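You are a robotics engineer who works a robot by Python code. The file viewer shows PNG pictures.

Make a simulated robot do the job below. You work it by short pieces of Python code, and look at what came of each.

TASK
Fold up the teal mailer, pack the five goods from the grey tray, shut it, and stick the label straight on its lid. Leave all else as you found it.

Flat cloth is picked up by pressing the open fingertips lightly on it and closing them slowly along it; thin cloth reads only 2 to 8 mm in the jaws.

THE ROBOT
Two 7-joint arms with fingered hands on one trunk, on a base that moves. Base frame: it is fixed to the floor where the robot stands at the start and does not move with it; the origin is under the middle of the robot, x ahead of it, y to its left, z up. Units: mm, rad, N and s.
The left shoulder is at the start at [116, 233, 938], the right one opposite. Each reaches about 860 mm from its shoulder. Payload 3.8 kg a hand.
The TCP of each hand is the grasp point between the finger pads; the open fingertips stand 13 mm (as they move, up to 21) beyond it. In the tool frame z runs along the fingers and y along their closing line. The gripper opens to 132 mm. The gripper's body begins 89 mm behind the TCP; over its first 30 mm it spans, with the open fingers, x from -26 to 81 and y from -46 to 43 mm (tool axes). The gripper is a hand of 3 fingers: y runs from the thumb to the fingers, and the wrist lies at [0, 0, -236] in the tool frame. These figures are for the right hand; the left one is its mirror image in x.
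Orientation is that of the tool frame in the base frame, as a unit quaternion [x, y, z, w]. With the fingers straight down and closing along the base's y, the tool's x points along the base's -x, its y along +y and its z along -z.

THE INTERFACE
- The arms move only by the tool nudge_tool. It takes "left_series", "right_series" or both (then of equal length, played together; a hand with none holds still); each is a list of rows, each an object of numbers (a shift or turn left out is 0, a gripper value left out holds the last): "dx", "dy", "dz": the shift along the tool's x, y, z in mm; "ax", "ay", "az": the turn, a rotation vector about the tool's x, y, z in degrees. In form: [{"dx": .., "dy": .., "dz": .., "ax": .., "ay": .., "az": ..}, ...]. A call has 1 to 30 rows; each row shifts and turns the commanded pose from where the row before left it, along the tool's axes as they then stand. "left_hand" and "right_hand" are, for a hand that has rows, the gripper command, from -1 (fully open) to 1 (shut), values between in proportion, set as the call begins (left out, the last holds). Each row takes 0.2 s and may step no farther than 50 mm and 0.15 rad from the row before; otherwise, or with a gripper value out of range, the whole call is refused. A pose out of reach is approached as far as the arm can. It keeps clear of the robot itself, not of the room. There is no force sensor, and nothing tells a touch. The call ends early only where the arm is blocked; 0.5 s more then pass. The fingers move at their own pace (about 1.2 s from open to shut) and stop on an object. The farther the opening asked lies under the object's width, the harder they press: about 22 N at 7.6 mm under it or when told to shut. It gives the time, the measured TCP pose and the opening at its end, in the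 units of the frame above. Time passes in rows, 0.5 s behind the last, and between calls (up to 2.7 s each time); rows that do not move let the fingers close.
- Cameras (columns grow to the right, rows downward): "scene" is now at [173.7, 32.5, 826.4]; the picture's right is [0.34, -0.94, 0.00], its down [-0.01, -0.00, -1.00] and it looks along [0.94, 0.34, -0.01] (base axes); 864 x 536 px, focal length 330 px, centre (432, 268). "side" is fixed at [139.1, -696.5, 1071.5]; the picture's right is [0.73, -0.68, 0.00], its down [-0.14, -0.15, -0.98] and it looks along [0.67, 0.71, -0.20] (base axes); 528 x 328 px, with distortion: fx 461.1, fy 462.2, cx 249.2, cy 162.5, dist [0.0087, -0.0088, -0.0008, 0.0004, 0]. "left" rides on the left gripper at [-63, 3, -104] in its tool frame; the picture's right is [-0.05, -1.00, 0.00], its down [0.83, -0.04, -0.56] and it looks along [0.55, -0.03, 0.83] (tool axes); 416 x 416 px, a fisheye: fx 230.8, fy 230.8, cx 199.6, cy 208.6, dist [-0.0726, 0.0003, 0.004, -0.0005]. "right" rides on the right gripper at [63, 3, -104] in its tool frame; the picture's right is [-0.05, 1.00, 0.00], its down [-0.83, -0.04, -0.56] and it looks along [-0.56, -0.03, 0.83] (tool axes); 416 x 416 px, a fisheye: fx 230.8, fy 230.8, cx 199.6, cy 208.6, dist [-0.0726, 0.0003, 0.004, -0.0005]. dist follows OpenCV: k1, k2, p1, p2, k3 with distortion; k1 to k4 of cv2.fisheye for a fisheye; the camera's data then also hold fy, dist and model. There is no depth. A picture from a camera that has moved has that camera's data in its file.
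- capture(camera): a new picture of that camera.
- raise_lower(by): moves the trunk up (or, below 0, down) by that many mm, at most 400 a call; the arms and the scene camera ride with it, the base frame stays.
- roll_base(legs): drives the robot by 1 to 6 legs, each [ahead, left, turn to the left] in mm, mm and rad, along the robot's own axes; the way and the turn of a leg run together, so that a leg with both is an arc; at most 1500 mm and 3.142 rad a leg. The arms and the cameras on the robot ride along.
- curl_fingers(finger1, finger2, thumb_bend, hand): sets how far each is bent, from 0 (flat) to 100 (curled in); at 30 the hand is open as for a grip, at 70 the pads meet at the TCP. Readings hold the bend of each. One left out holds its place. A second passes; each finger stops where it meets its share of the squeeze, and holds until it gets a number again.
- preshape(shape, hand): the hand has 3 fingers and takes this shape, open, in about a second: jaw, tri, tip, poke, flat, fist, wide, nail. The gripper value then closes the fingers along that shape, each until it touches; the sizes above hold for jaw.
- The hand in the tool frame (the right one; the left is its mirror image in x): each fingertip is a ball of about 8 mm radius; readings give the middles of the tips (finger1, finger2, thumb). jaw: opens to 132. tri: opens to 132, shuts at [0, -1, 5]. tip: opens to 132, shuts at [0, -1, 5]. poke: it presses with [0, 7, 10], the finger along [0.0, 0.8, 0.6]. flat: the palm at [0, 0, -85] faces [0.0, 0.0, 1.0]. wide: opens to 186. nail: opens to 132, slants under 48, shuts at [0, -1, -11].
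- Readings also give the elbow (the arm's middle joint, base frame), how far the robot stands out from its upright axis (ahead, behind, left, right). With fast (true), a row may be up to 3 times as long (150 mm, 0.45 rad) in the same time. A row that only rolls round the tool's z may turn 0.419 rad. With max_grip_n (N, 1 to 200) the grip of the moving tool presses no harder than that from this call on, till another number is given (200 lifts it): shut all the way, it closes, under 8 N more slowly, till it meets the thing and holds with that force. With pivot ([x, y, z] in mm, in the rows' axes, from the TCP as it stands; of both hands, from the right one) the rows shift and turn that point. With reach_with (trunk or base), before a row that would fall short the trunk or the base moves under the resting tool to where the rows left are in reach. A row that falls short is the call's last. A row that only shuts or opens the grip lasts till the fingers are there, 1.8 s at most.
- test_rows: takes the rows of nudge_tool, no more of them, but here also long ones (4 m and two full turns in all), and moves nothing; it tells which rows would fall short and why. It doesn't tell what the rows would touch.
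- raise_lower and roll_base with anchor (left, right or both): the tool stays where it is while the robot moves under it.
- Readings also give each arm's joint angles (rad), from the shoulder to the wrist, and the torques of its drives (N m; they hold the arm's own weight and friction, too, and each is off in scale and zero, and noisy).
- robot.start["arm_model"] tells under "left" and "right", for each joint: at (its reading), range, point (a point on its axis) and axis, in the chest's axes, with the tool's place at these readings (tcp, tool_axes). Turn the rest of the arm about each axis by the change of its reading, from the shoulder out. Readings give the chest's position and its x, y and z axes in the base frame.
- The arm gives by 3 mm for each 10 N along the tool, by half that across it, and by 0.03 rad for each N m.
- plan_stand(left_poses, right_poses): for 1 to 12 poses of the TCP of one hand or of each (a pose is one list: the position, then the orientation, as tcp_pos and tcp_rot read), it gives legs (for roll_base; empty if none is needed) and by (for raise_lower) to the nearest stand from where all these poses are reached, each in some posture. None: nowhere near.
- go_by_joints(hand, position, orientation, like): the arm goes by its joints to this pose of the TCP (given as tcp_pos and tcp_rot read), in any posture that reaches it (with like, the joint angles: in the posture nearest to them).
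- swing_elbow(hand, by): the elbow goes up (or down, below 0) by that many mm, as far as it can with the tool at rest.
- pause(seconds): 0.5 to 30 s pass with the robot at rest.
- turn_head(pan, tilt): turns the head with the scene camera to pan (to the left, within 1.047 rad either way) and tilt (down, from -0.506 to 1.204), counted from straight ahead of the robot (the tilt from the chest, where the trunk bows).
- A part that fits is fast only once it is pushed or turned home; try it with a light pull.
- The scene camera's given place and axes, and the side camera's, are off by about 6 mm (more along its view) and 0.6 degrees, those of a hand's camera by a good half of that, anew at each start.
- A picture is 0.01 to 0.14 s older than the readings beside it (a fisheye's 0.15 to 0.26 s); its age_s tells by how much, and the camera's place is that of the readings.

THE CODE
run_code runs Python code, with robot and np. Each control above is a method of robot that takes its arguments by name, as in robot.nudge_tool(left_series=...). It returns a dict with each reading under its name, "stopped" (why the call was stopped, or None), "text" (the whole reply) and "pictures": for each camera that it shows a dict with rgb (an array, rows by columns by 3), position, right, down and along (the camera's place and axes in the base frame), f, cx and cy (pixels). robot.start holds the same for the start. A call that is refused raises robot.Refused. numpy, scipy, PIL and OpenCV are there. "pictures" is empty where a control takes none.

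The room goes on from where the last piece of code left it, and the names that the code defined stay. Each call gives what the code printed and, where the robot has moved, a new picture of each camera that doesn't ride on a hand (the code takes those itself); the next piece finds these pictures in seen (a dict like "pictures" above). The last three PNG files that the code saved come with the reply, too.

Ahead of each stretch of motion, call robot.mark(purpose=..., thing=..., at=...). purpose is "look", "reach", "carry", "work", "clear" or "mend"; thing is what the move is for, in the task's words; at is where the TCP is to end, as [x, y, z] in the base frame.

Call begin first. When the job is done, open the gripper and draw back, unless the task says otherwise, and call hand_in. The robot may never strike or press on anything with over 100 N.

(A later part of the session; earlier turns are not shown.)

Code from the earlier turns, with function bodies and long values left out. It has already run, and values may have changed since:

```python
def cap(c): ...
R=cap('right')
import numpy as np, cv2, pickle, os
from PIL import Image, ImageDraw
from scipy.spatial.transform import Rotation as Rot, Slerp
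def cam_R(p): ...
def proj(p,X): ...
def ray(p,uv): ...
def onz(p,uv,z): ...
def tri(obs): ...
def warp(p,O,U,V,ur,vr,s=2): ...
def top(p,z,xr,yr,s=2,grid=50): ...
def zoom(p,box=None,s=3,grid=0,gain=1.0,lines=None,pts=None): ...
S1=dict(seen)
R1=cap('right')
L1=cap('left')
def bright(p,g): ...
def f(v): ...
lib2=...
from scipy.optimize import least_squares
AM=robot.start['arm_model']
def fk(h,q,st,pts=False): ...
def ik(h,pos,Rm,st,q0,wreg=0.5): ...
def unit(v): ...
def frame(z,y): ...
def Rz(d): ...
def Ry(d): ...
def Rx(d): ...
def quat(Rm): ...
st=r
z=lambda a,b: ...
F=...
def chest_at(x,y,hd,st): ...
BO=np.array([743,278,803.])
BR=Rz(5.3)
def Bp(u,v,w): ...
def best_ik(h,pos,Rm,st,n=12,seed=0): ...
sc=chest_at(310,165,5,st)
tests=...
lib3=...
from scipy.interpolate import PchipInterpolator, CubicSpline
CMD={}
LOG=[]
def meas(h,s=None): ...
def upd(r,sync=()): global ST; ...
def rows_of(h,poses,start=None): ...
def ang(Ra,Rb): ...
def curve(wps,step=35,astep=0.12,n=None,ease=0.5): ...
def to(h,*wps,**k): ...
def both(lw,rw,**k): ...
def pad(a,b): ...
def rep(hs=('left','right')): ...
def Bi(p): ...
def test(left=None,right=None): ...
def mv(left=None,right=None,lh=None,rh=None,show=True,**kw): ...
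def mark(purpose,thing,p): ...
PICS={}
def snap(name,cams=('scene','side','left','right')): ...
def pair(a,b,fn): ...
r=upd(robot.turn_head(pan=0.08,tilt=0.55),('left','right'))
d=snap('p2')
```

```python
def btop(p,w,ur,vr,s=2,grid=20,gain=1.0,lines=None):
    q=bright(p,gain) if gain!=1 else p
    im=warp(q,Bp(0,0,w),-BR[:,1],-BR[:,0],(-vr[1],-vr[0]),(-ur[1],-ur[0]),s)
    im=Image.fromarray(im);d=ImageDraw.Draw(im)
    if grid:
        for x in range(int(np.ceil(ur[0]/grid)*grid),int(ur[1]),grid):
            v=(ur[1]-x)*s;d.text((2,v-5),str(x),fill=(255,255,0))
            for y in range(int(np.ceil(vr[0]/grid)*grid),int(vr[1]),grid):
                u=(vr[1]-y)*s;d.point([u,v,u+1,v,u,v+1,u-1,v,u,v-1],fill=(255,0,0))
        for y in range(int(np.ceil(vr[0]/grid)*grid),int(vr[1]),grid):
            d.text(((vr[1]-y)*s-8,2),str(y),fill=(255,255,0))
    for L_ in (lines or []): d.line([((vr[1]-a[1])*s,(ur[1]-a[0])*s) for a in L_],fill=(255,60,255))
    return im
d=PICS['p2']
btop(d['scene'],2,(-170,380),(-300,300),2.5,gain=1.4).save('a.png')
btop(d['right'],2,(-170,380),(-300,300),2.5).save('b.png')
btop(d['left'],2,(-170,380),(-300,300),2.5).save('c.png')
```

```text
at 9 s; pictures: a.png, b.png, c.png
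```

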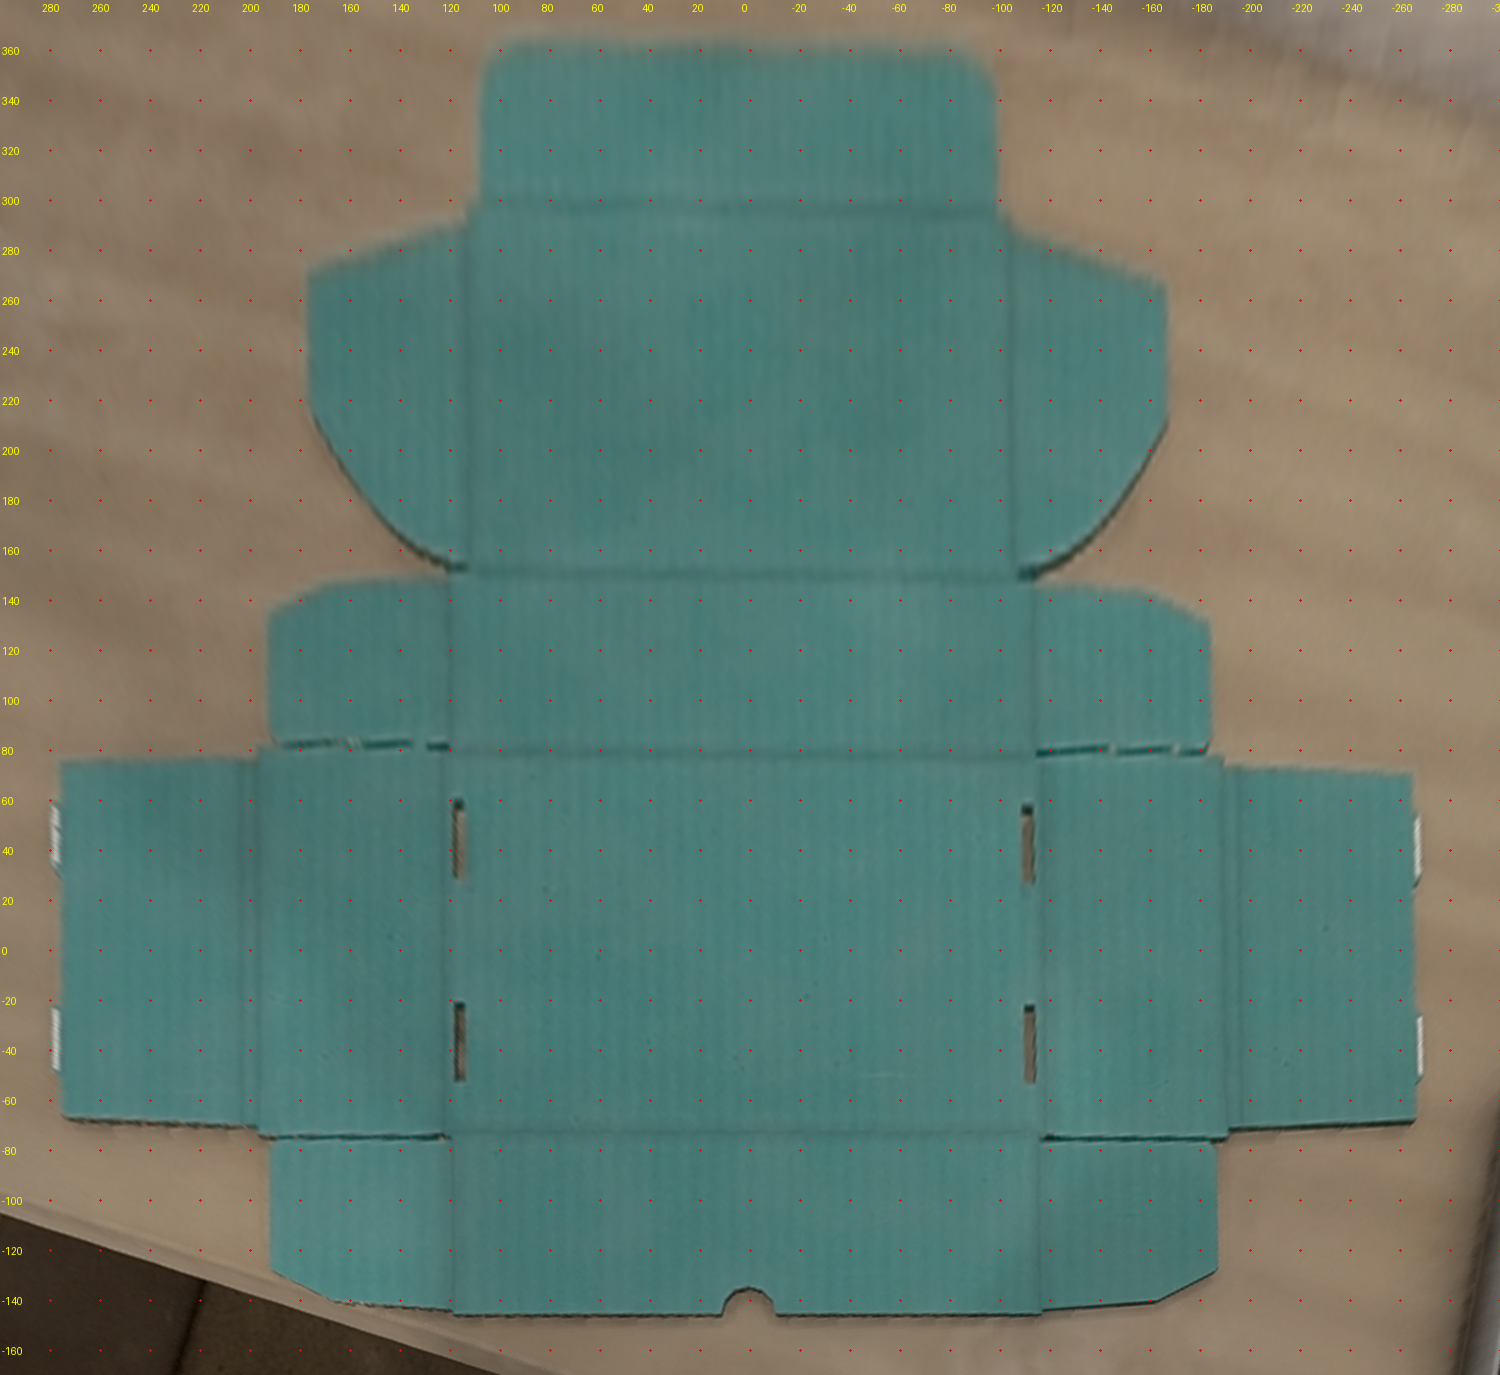

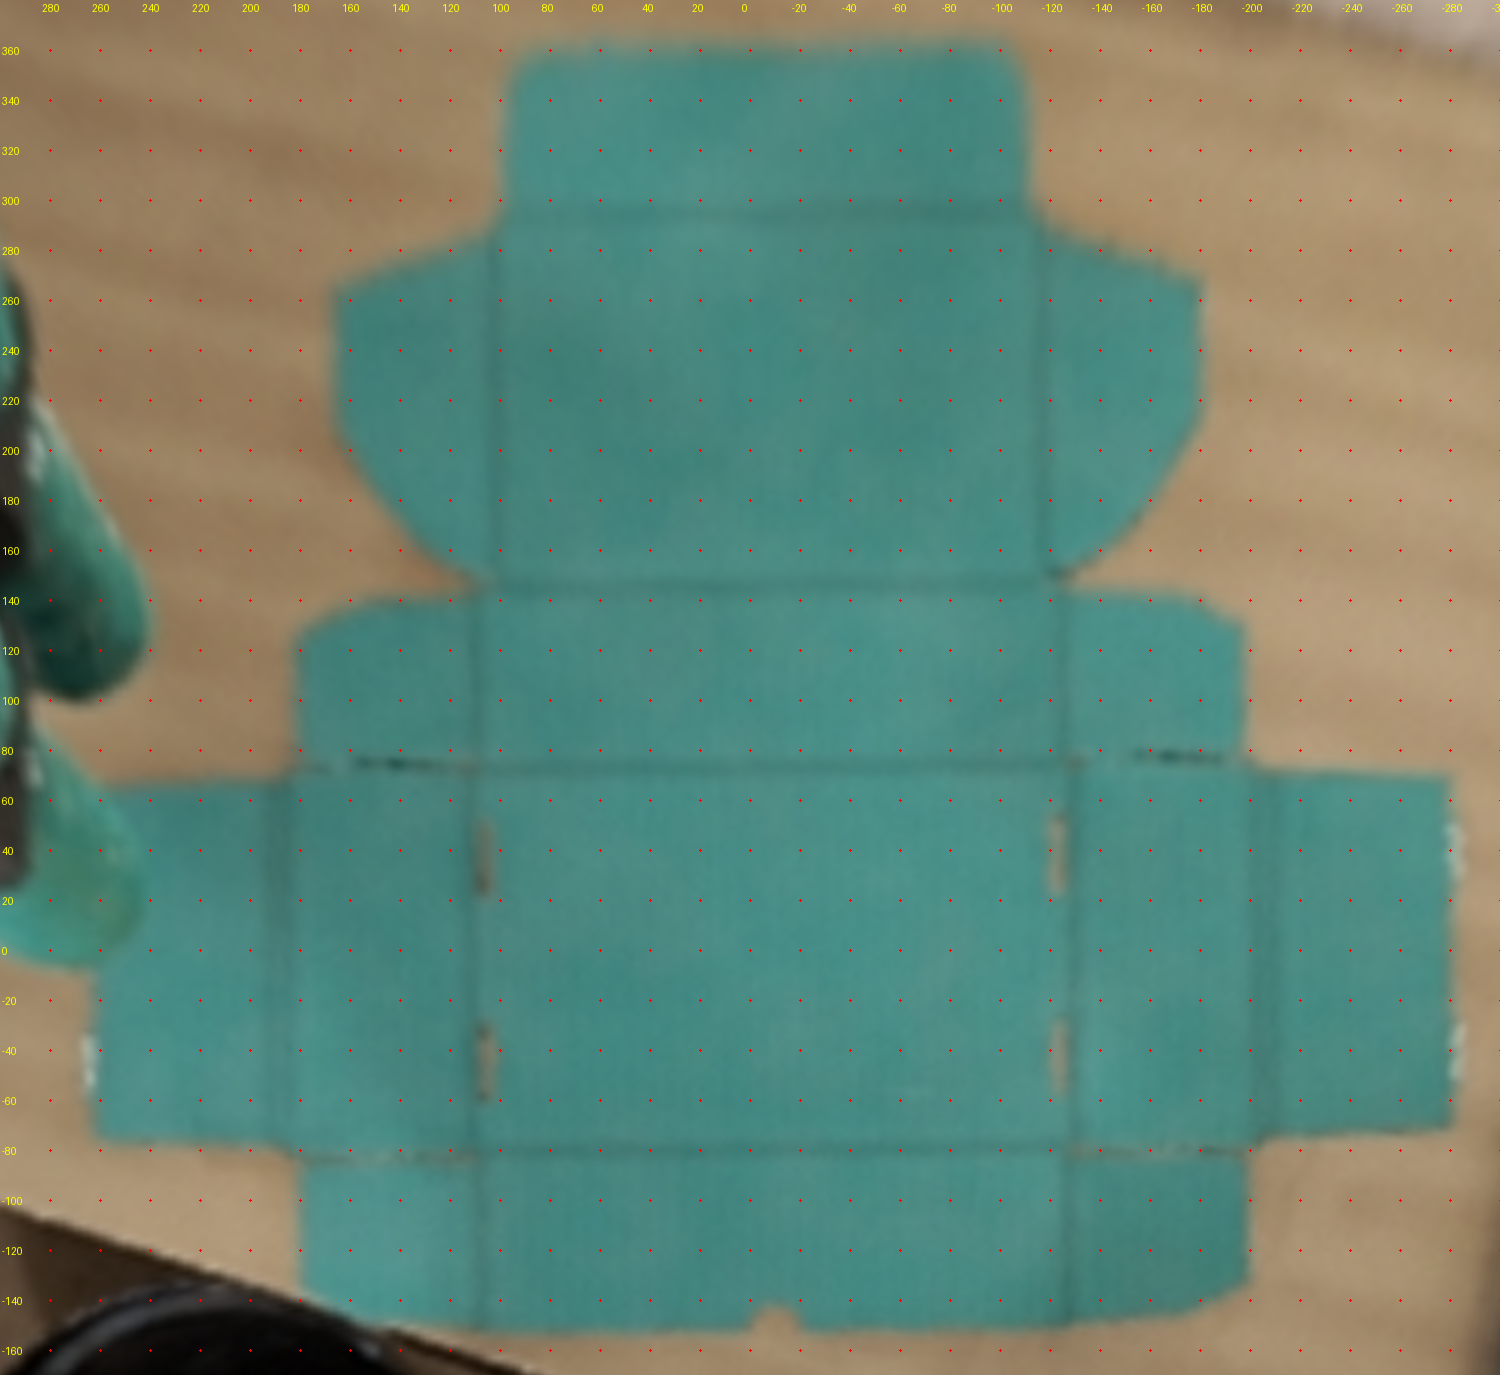

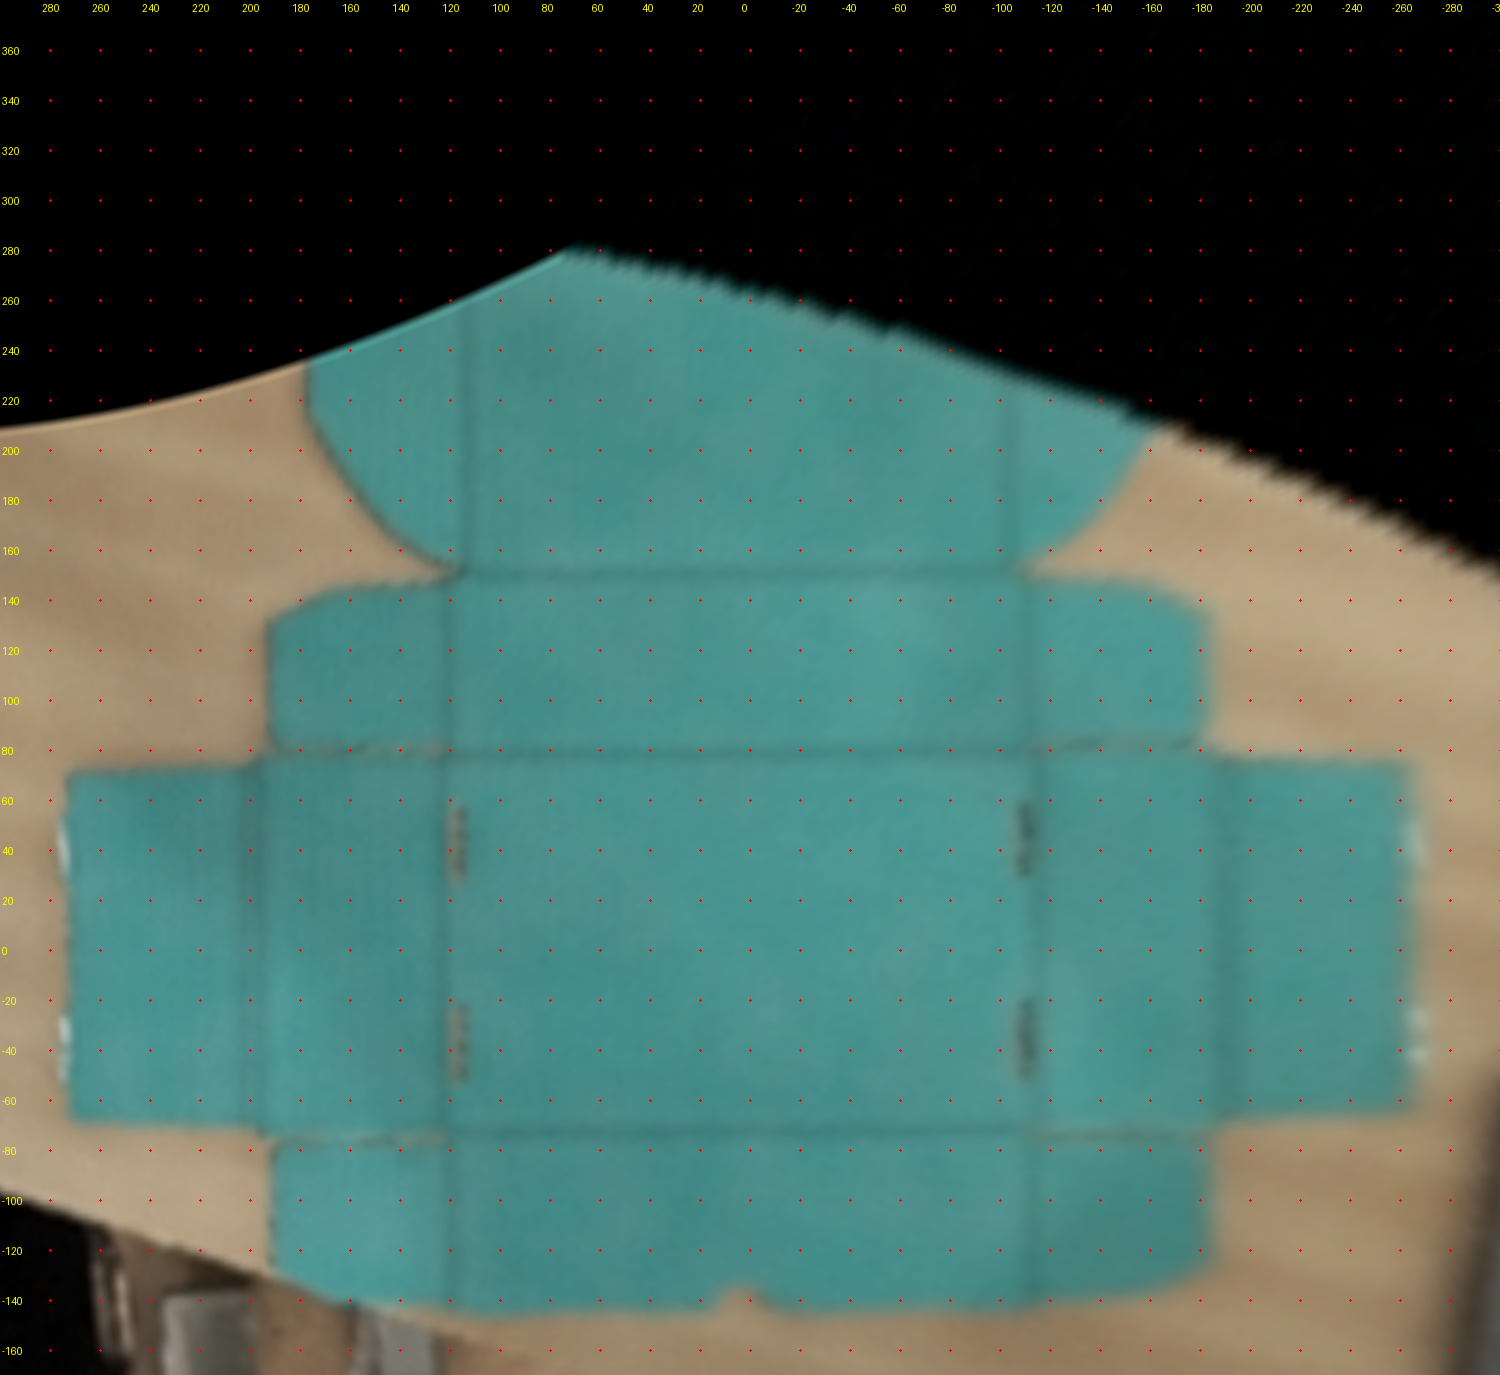

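```python
mark('reach','teal mailer',Bp(-150,-60,40))
r=upd(robot.preshape(shape='nail',hand='right'));print(r['text'])
for yy in (1,-1):
    Rr=BR@frame((0,0,-1),(yy,0,0))
    P=to('right',(Bp(-140,-60,50),Rr));print(len(P));test(right=P)
d=snap('p3');zoom(d['right'],None,2.5,gain=1.3).save('a.png')
```

```text
t: 9.7
left_tcp_pos: [666.7, 582.2, 1183.8]
left_tcp_rot: [-0.047, 0.999, 0.002, -0.001]
left_finger_gap: 132.1
left_shape: jaw
left_bend: [30.0, 30.0, 30.0]
left_fingertips: [[-12.2, 73.8, 4.8], [11.3, 73.7, 5.7], [0.1, -75.5, 3.6]]
left_joint angles: [1.723, 1.408, -0.986, 1.508, -1.316, 2.009, -0.99]
left_joint torques: [12.5, 3.77, 6.2, -1.01, 0.03, 0.09, 0.05]
left_elbow: [418.5, 683.3, 1288.5]
right_tcp_pos: [620.9, 222.7, 1211.9]
right_tcp_rot: [-0.046, 0.999, 0.0, -0.001]
right_finger_gap: 131.7
right_shape: nail
right_bend: [30.0, 30.0, 30.0]
right_fingertips: [[11.9, 73.6, 4.7], [-12.2, 73.6, 5.1], [-0.1, -75.2, 4.2]]
right_joint angles: [1.997, 0.567, -0.89, 1.529, 1.906, -2.011, -0.033]
right_joint torques: [14.84, 4.94, 5.83, -1.52, -0.06, 0.02, 0.03]
right_elbow: [610.2, -43.7, 1311.7]
trunk travel left (down, up): [-474.0, 7.0]
robot x, y, heading: [254.3, 178.1, 0.092]
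stands out: [537.0, 280.0, 554.0, 319.0]
chest position: [241.5, 174.6, 1177.2]
chest axes: [[0.9832, 0.091, -0.1581], [-0.0922, 0.9957, 0.0], [0.1574, 0.0146, 0.9874]]
head pan, tilt: [0.082, 0.548]
17
every row is in reach
right fingertips at the last pose, as now bent (base frame): [[682.0, 224.0, 848.0], [684.0, 200.0, 848.0], [535.0, 199.0, 848.0]]
17
every row is in reach
right fingertips at the last pose, as now bent (base frame): [[537.0, 187.0, 847.0], [534.0, 210.0, 847.0], [684.0, 212.0, 849.0]]
at 10 s; pictures: scene, side, a.png
```

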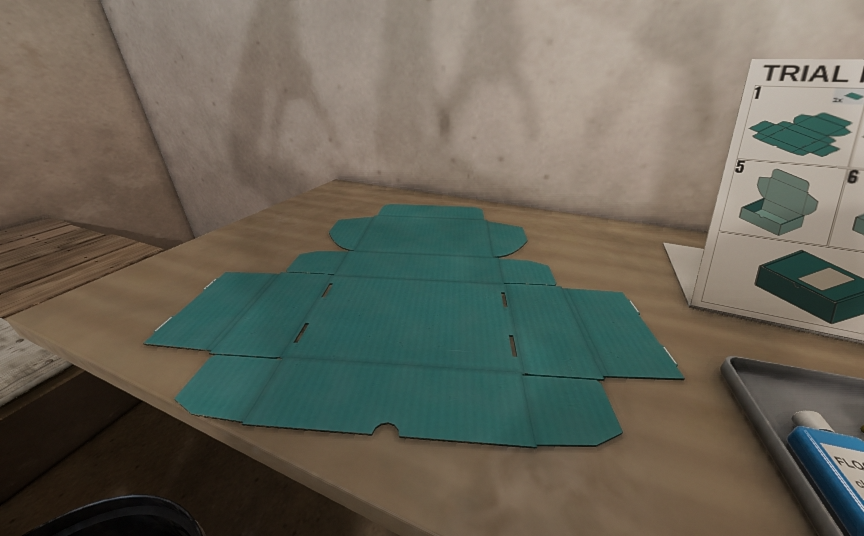

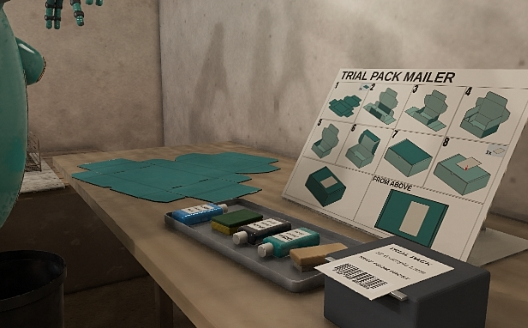

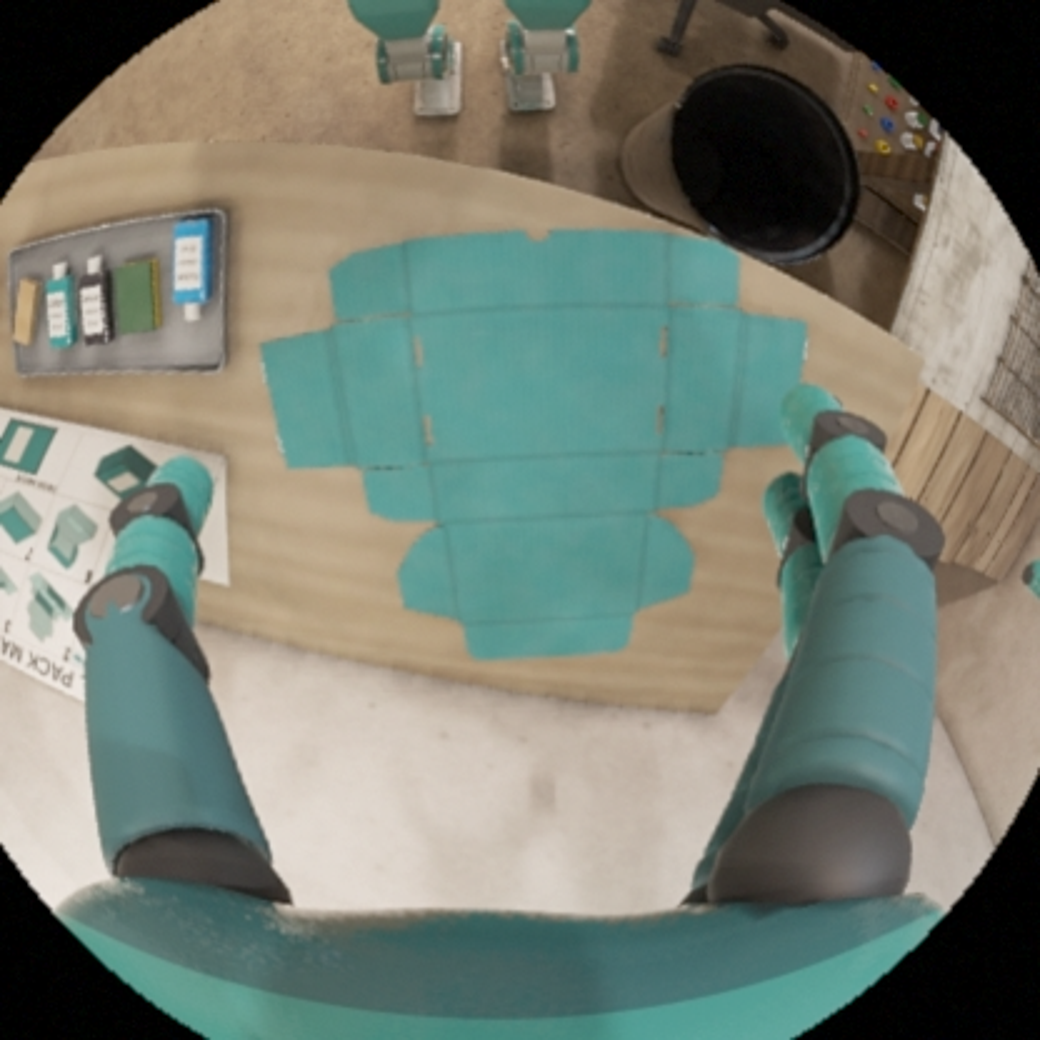

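```python
def gv(gap): return float(np.clip(1-2*gap/132,-1,1))
def BF(z,y): return BR@frame(z,y)
RL=BF((0,0,-1),(-0.2,-1,0)); RRf=BF((0,0,-1),(-1,0,0))
lw=[(Bp(-20,190,230),BF((0,0,-1),(-1,0,0))),(Bp(-5,65,45),RL)]
rw=[(Bp(-135,-70,40),RRf)]
Pl,Pr=both(lw,rw,step=40,astep=0.135,ease=0.2);print(len(Pl))
t=test(Pl,Pr)
for h,P in (('left',Pl),('right',Pr)):
    q=np.array(ST[h+'_joint angles'])
    for p,Rm in P: q,e=ik(h,p,Rm,ST,q,0.5)
    print(h,q,e)
if 'every row is in reach' in t['text'] and 'short' not in t['text']:
    mark('reach','teal mailer',rw[-1][0])
    mv(Pl,Pr,lh=gv(60),rh=gv(40))
    print(ST['text'])
    d=snap('p4');pair(zoom(d['left'],None,2,gain=1.2),zoom(d['right'],None,2,gain=1.2),'a.png')
```

```text
24
every row is in reach
left fingertips at the last pose, as now bent (base frame): [[712.0, 269.0, 845.0], [736.0, 267.0, 845.0], [739.0, 416.0, 846.0]]
right fingertips at the last pose, as now bent (base frame): [[542.0, 177.0, 838.0], [540.0, 201.0, 838.0], [689.0, 203.0, 838.0]]
left [ 1.43  0.77 -1.35  1.54 -1.69  1.39  2.44] 0.00020724530366709494
right [ 1.36  0.57 -1.29  1.88  1.28 -1.54 -1.57] 0.00011079505809299011
t 15.0 stopped: None
left tcp [730.9 341.2 849.4] box [-6.2 64.  46.4] err(box axes) [-1.2 -1.   1.4] rot [-0.4 -0.1  0.1] gap 59.7 jaw [52.0, 52.0, 52.0]
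   tips(box) [[-25.6, 28.3, 41.8], [-1.8, 24.2, 41.3], [0.8, 102.0, 41.8]] q [1.51, 0.787, -1.466, 1.548, -1.616, 1.302, 2.454] tau [15.99, 4.88, 6.65, -0.23, -0.04, 0.0, -0.01]
right tcp [617.8 197.8 841.4] box [-132.1  -68.3   38.4] err(box axes) [ 2.9  1.7 -1.6] rot [-0.1  0.3 -0.1] gap 40.1 nail [62.0, 62.0, 45.0]
   tips(box) [[-160.7, -79.9, 49.7], [-160.3, -56.5, 49.4], [-103.2, -68.6, 50.0]] q [1.477, 0.585, -1.433, 1.862, 1.363, -1.407, -1.548] tau [14.31, 3.6, 6.52, 0.76, -0.1, 0.02, 0.06]
t: 15.0
left_tcp_pos: [730.9, 341.2, 849.4]
left_tcp_rot: [0.999, -0.052, 0.001, 0.003]
left_finger_gap: 59.7
left_shape: jaw
left_bend: [52.0, 52.0, 52.0]
left_fingertips: [[-12.1, 38.8, 4.8], [12.1, 38.2, 5.4], [-0.5, -38.6, 4.4]]
left_joint angles: [1.51, 0.787, -1.466, 1.548, -1.616, 1.302, 2.454]
left_joint torques: [15.99, 4.88, 6.65, -0.23, -0.04, 0.0, -0.01]
left_elbow: [544.1, 568.1, 1166.2]
right_tcp_pos: [617.8, 197.8, 841.4]
right_tcp_rot: [0.738, -0.674, -0.001, 0.003]
right_finger_gap: 40.1
right_shape: nail
right_bend: [62.0, 62.0, 45.0]
right_fingertips: [[11.7, 28.7, -11.1], [-11.7, 28.3, -10.9], [0.3, -28.8, -11.8]]
right_joint angles: [1.477, 0.585, -1.433, 1.862, 1.363, -1.407, -1.548]
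right_joint torques: [14.31, 3.6, 6.52, 0.76, -0.1, 0.02, 0.06]
right_elbow: [621.8, -95.6, 1134.0]
left joints allow a turn about the tool's z of: [5.411, -0.524]
right joints allow a turn about the tool's z of: [4.712, -1.396]
trunk travel left (down, up): [-474.0, 7.0]
robot x, y, heading: [254.3, 178.1, 0.092]
stands out: [540.0, 280.0, 434.0, 362.0]
chest position: [241.1, 174.7, 1177.5]
chest axes: [[0.9836, 0.091, -0.156], [-0.0922, 0.9957, -0.0001], [0.1553, 0.0145, 0.9878]]
head pan, tilt: [0.082, 0.548]
at 15 s; pictures: scene, side, a.png
```

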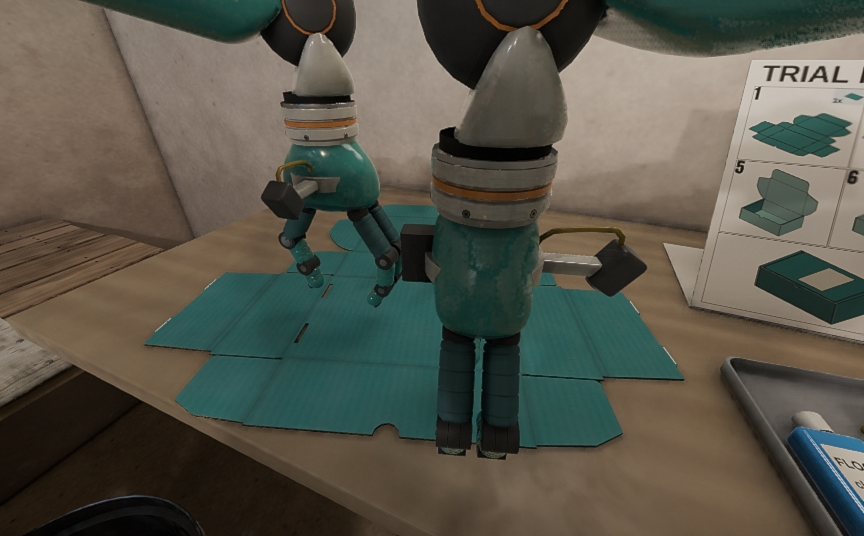

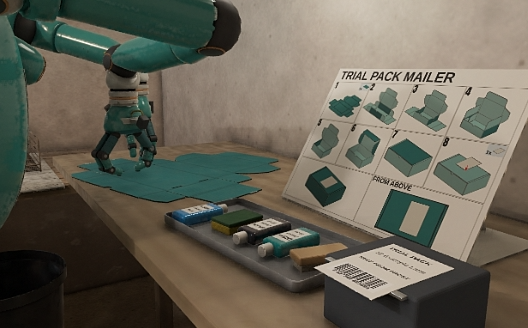

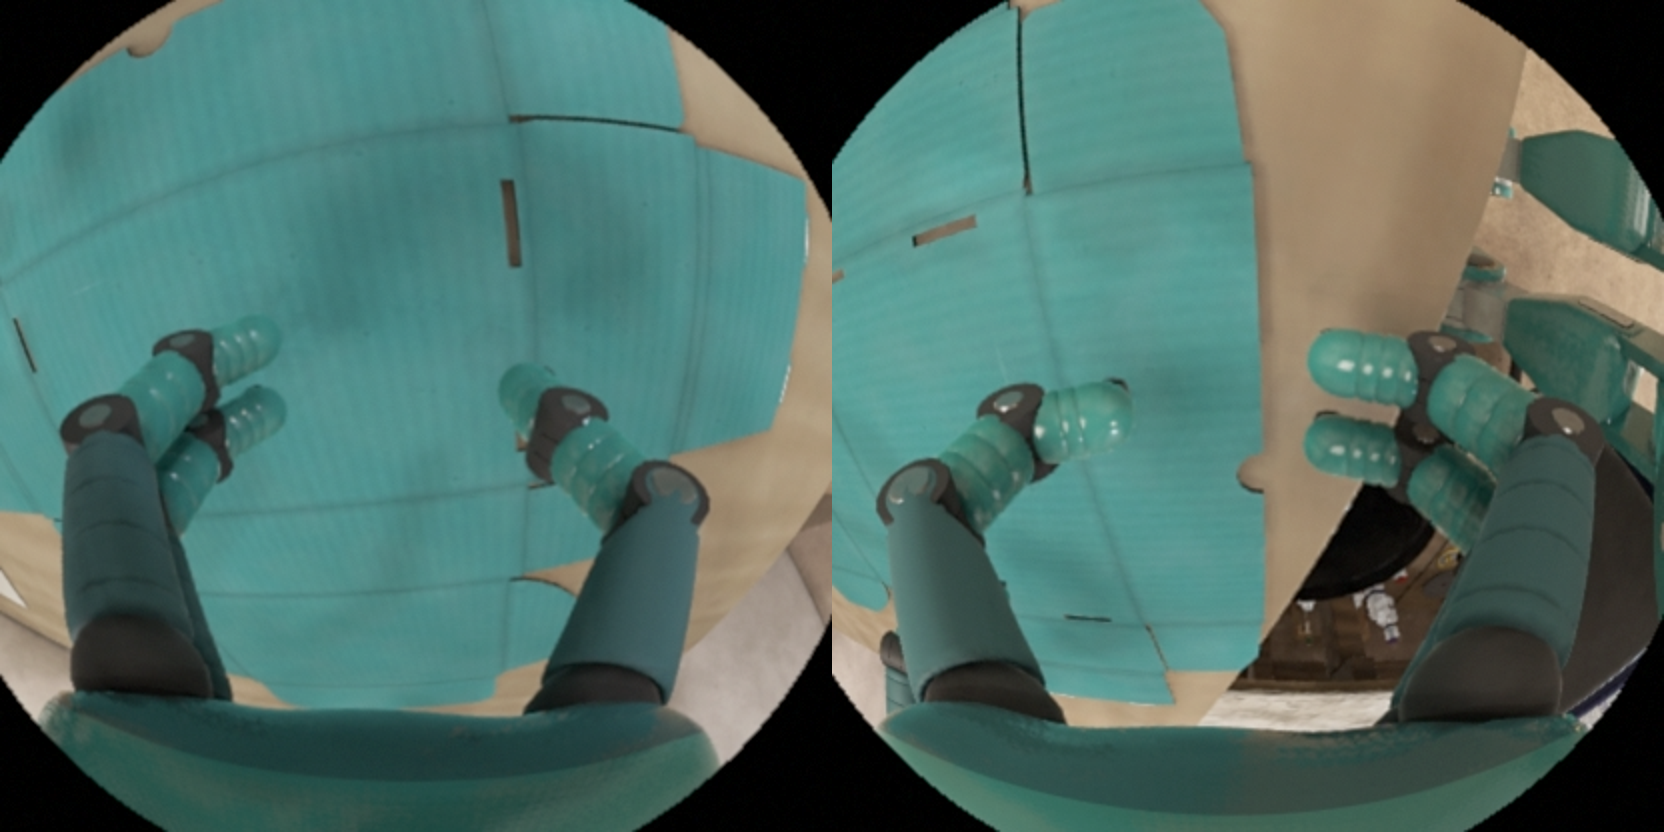

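```python
d=PICS['p4']
pair(zoom(d['scene'],(420,390,540,480),7,gain=1.8),zoom(d['scene'],(265,200,415,320),5.5,gain=1.8),'a.png')
pair(zoom(d['side'],(85,110,175,190),9,gain=1.6),zoom(d['right'],(110,150,300,260),4.5,gain=1.3),'b.png')
p,Rm=meas('right')
im=Image.fromarray(warp(bright(d['side'],1.6),p,Rm[:,1],Rm[:,2],(-90,90),(-130,20),5));
p,Rm=meas('left')
im2=Image.fromarray(warp(bright(d['scene'],1.6),p,-Rm[:,1],Rm[:,2],(-90,90),(-130,20),4))
pair(im,im2,'c.png')
```

```text
at 15 s; pictures: a.png, b.png, c.png
```

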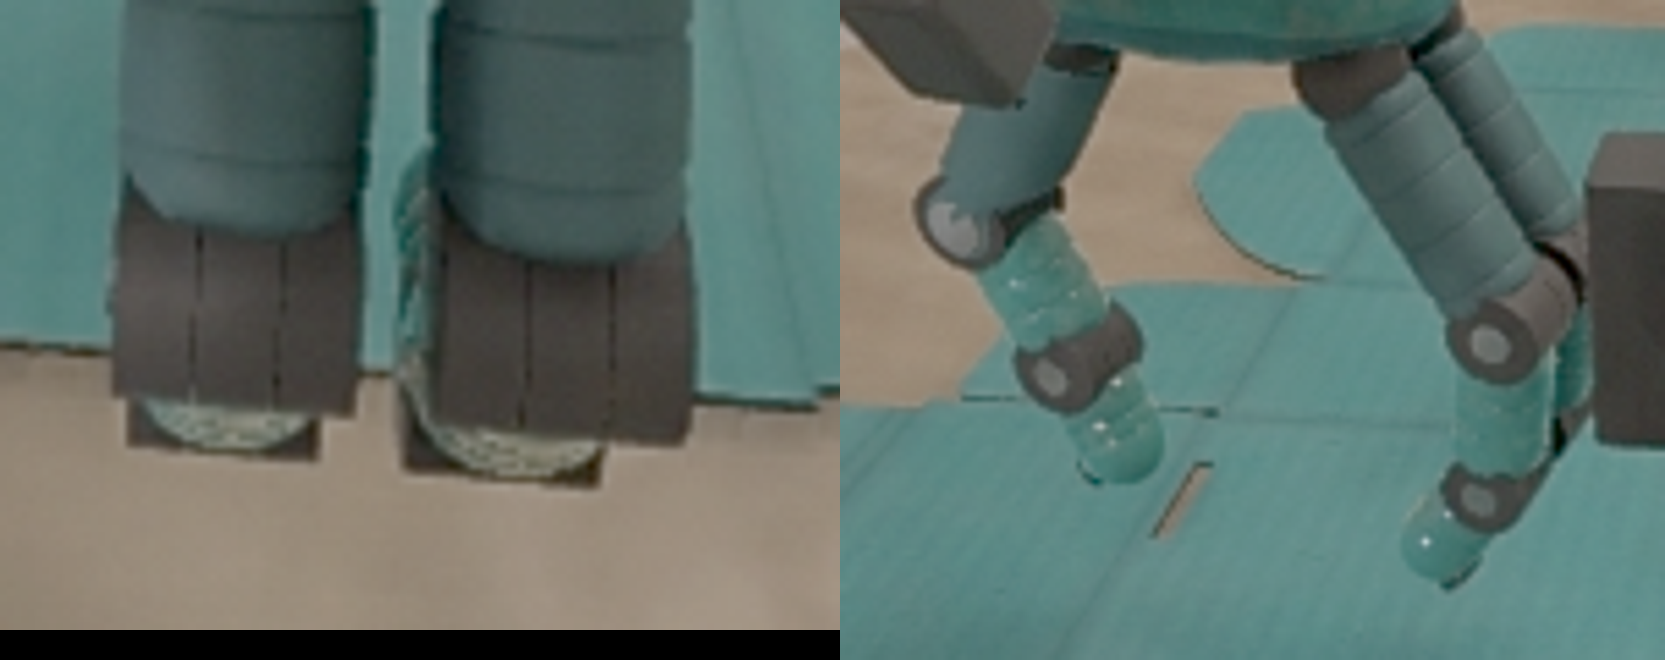

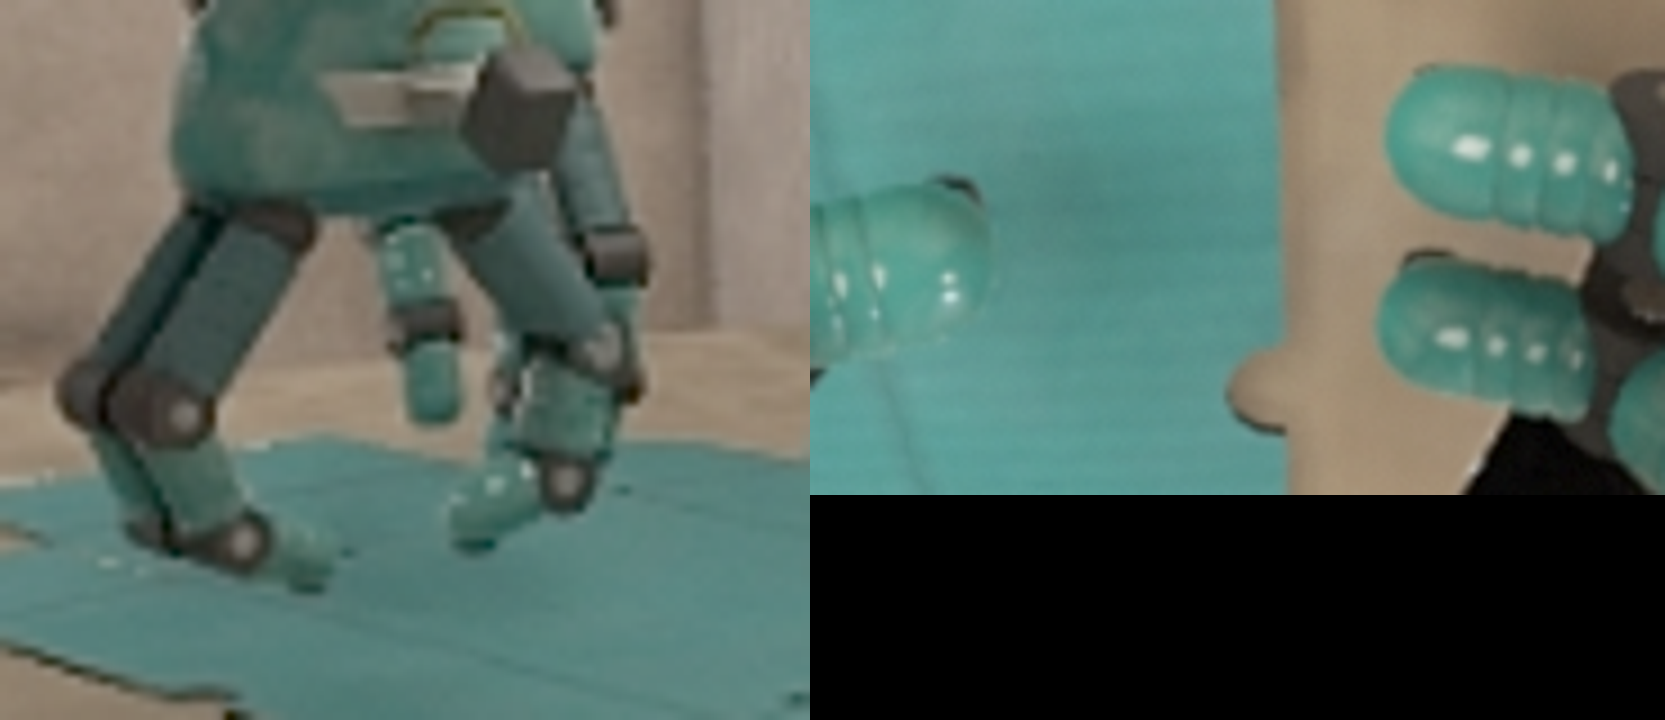

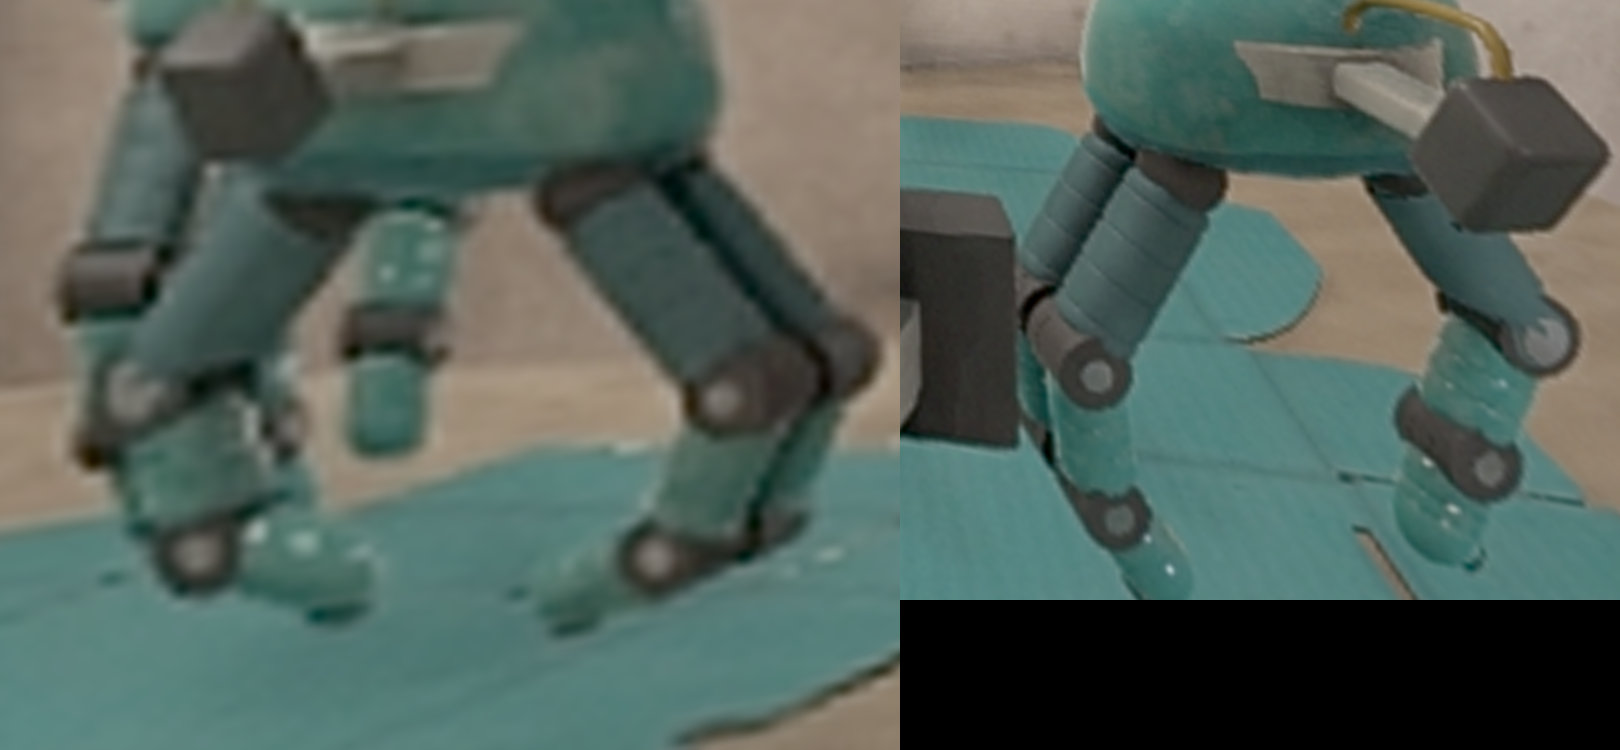

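```python
def chan(rgb):
    a=rgb.astype(np.float32);return (a[...,1]-a[...,0])/(a[...,1]+a[...,0]+10)
def rect(p,c,half,s=4,w=2):
    return warp(p,Bp(c[0],c[1],w),BR[:,0],BR[:,1],(-half,half),(-half,half),s)
feats=[(43,116.5),(-37,116.5),(42,-111),(-38,-112),(-140,0.5),(-67,275),(75,275),(-68,-266),(71,-265),(-72,193),(-74,-188),(77,195),(76,-186),(-128,-186),(133,192),(131,-184),(152,125),(149,-118),(271,177),(266,-167),(294,111),(292,-102)]
ref=PICS['p2']['scene']
views={'s1':('scene',PICS['p1']['scene']),'s2':('scene',ref),'l1':('left',PICS['p1']['left']),'l2':('left',PICS['p2']['left']),'l4':('left',PICS['p4']['left']),
 'r0':('right',R),'r1':('right',PICS['p1']['right']),'r2':('right',PICS['p2']['right']),'r4':('right',PICS['p4']['right']),'d':('side',PICS['p2']['side'])}
def match(p,c,guess=(0,0),half=22,srch=16,s=4):
    T=chan(rect(ref,c,half,s));I_=rect(p,(c[0]+guess[0],c[1]+guess[1]),half+srch,s)
    if (I_.sum(2)<8).mean()>0.02: return None
    T=cv2.GaussianBlur(T,(0,0),4);I=cv2.GaussianBlur(chan(I_),(0,0),3)
    m=cv2.matchTemplate(I,T,cv2.TM_CCOEFF_NORMED);_,sc_,_,loc=cv2.minMaxLoc(m)
    if min(loc)==0 or max(loc)==m.shape[0]-1: return None
    return np.array(loc)/s-srch+guess,sc_
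OBS=[]
for k,(cn,p) in views.items():
    g={'d':(8,18),'r0':(5,-10),'r1':(-3,-10),'r2':(-3,-10)}.get(k,(0,0));out=[]
    for i,c in enumerate(feats):
        m=match(p,c,np.array(g,float))
        if m and m[1]>0.85:
            OBS.append((k,i,proj(p,Bp(c[0]+m[0][0],c[1]+m[0][1],2))[0]));out.append((i,m[0].round(1).tolist(),round(m[1],2)))
    print(k,out)
```

```text
s1 [(0, [-5.8, -1.5], 0.89), (1, [-2.2, -1.0], 0.86), (2, [-4.8, -2.0], 0.96), (3, [-4.0, -1.5], 0.97), (4, [-2.2, -1.0], 0.99), (5, [0.0, -0.2], 0.98), (6, [-1.5, 0.0], 0.98), (7, [-4.8, -2.2], 0.99), (8, [-6.2, -2.2], 0.99), (9, [-0.2, 1.5], 0.98), (10, [-4.0, -1.8], 0.98), (11, [-2.8, -0.8], 0.98), (12, [-6.0, -2.2], 0.98), (13, [-4.5, -1.2], 0.99), (14, [-3.2, -0.5], 0.98), (15, [-6.0, -1.8], 0.99), (16, [-3.8, -0.5], 0.94), (17, [-5.0, -3.8], 0.94), (18, [-4.5, -0.8], 0.98), (19, [-6.8, -1.2], 0.99), (20, [-6.5, -2.5], 0.99), (21, [-8.0, -2.8], 0.99)]
s2 [(0, [0.0, 0.0], 1.0), (1, [0.0, 0.0], 1.0), (2, [0.0, 0.0], 1.0), (3, [0.0, 0.0], 1.0), (4, [0.0, 0.0], 1.0), (5, [0.0, 0.0], 1.0), (6, [0.0, 0.0], 1.0), (7, [0.0, 0.0], 1.0), (8, [0.0, 0.0], 1.0), (9, [0.0, 0.0], 1.0), (10, [0.0, 0.0], 1.0), (11, [0.0, 0.0], 1.0), (12, [0.0, 0.0], 1.0), (13, [0.0, 0.0], 1.0), (14, [0.0, 0.0], 1.0), (15, [0.0, 0.0], 1.0), (16, [0.0, 0.0], 1.0), (17, [0.0, 0.0], 1.0), (18, [0.0, 0.0], 1.0), (19, [0.0, 0.0], 1.0), (20, [0.0, 0.0], 1.0), (21, [0.0, 0.0], 1.0)]
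l1 [(3, [0.0, -1.2], 0.92), (4, [-0.2, -1.0], 0.99), (5, [-3.2, -6.8], 0.99), (7, [2.2, -2.2], 0.98), (9, [-2.0, -4.8], 0.99), (10, [1.8, -1.0], 0.97), (13, [0.8, -0.5], 0.99)]
l2 [(0, [-0.2, 1.5], 0.94), (1, [0.0, 1.2], 0.92), (4, [2.0, 2.8], 0.99), (5, [-1.5, -3.2], 1.0), (6, [-4.5, -3.0], 1.0), (7, [4.8, 3.5], 0.97), (8, [3.8, 2.2], 0.98), (9, [-0.8, -1.5], 0.98), (10, [4.5, 4.5], 0.96), (11, [-3.0, -0.5], 0.99), (12, [3.0, 3.5], 0.98), (13, [3.0, 4.2], 0.97), (14, [-2.8, -0.8], 1.0), (15, [3.8, 2.5], 0.98), (16, [-2.0, -1.8], 0.99), (17, [2.2, 7.2], 0.98)]
l4 [(1, [-5.0, -9.5], 0.97), (6, [-11.2, -15.2], 1.0), (9, [-5.8, -12.8], 1.0), (12, [-1.0, -4.5], 0.95), (16, [-9.5, -9.0], 0.99), (20, [-10.8, -7.5], 1.0), (21, [-3.2, -4.2], 0.99)]
r0 [(2, [-6.2, -11.0], 0.91), (3, [-7.2, -10.5], 0.93), (7, [-3.2, -12.8], 0.99), (8, [-4.2, -13.5], 0.98), (10, [-5.2, -11.5], 0.98), (12, [-6.0, -12.2], 0.98), (13, [-6.5, -11.0], 0.99), (15, [-4.2, -11.2], 0.98), (17, [-3.5, -16.5], 0.88), (19, [-2.5, -11.0], 0.98), (21, [-5.2, -12.8], 0.98)]
r1 [(2, [-5.0, -12.2], 0.87), (3, [-6.8, -11.8], 0.89), (4, [-8.2, -10.8], 0.98), (7, [-3.5, -13.5], 0.98), (8, [-4.0, -14.8], 0.99), (10, [-4.8, -11.5], 0.98), (12, [-4.0, -12.0], 0.98), (13, [-6.8, -11.8], 0.99), (15, [-4.0, -12.8], 0.99), (17, [-4.5, -8.8], 0.95), (19, [-0.2, -12.0], 0.99), (20, [-7.5, -15.5], 0.96), (21, [-1.0, -11.5], 0.99)]
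r2 [(0, [-6.5, -10.8], 0.93), (1, [-7.5, -11.0], 0.91), (2, [-2.8, -11.8], 0.91), (3, [-4.2, -11.8], 0.93), (4, [-6.0, -10.5], 0.99), (5, [-9.0, -13.8], 0.99), (7, [-1.8, -13.8], 0.99), (8, [-1.2, -14.5], 0.99), (9, [-8.0, -12.5], 0.98), (10, [-2.5, -11.5], 0.97), (11, [-9.0, -12.0], 0.99), (12, [-2.0, -12.2], 0.99), (13, [-4.2, -11.5], 0.99), (14, [-8.2, -12.0], 1.0), (15, [-1.0, -12.8], 1.0), (16, [-7.2, -12.8], 0.99), (17, [-1.8, -8.5], 0.98), (18, [-6.5, -11.8], 1.0), (19, [2.2, -13.0], 1.0), (20, [-5.2, -10.2], 1.0), (21, [1.5, -12.2], 1.0)]
r4 [(3, [4.5, -12.2], 0.99), (4, [2.0, -11.2], 1.0), (5, [1.0, -12.5], 0.97), (6, [-15.8, -13.8], 0.93), (9, [1.2, -12.0], 0.98)]
d []
at 15 s; pictures: none, as the robot has not moved
```

```python
def tips(h,s=None):
    s=s or ST;p,Rm=meas(h,s);return np.array(s[h+'_fingertips'])@Rm.T+p
d=PICS['p4']
for h in ('left','right'):
    p,Rm=meas(h,d['st']);c=d[h];print(h,Rm.T@(c['position']-p),(cam_R(c)@Rm).round(3).tolist())
    c=PICS['p2'][h];p,Rm=meas(h,PICS['p2']['st']);print(h,Rm.T@(c['position']-p),(cam_R(c)@Rm).round(3).tolist())
    print(proj(d[h],tips(h)),proj(d['scene'],tips(h)),proj(d['side'],tips(h)))
a=zoom(d['left'],(90,140,290,240),8,grid=10,pts=tips('left'));b=zoom(d['right'],(100,150,300,250),8,grid=10,pts=tips('right'))
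a.save('a.png');b.save('b.png')
pair(zoom(d['scene'],(290,255,400,315),8,grid=10,gain=1.7,pts=tips('left')),zoom(d['side'],(95,145,160,185),12,grid=10,gain=1.7,pts=np.vstack([tips('left'),tips('right')])),'c.png')
```

```text
left [ -64.81    2.58 -104.64] [[-0.053, -0.999, 0.001], [0.831, -0.045, -0.554], [0.554, -0.028, 0.832]]
left [ -62.93    5.12 -103.29] [[-0.053, -0.999, -0.003], [0.831, -0.043, -0.555], [0.554, -0.032, 0.832]]
[[128.06 174.58]
 [133.4  210.83]
 [265.72 199.57]] [[379.57 301.39]
 [388.01 288.89]
 [320.25 283.89]] [[142.76 160.45]
 [151.64 159.48]
 [134.37 155.28]]
right [  63.79    5.47 -104.51] [[-0.052, 0.999, 0.0], [-0.83, -0.043, -0.557], [-0.556, -0.029, 0.831]]
right [  62.65    3.46 -103.47] [[-0.052, 0.999, 0.0], [-0.83, -0.043, -0.556], [-0.555, -0.029, 0.831]]
[[254.66 187.88]
 [250.33 226.72]
 [138.52 213.66]] [[496.   424.32]
 [460.33 421.26]
 [476.03 357.34]] [[120.06 172.99]
 [114.06 171.44]
 [139.66 167.73]]
at 15 s; pictures: a.png, b.png, c.png
```

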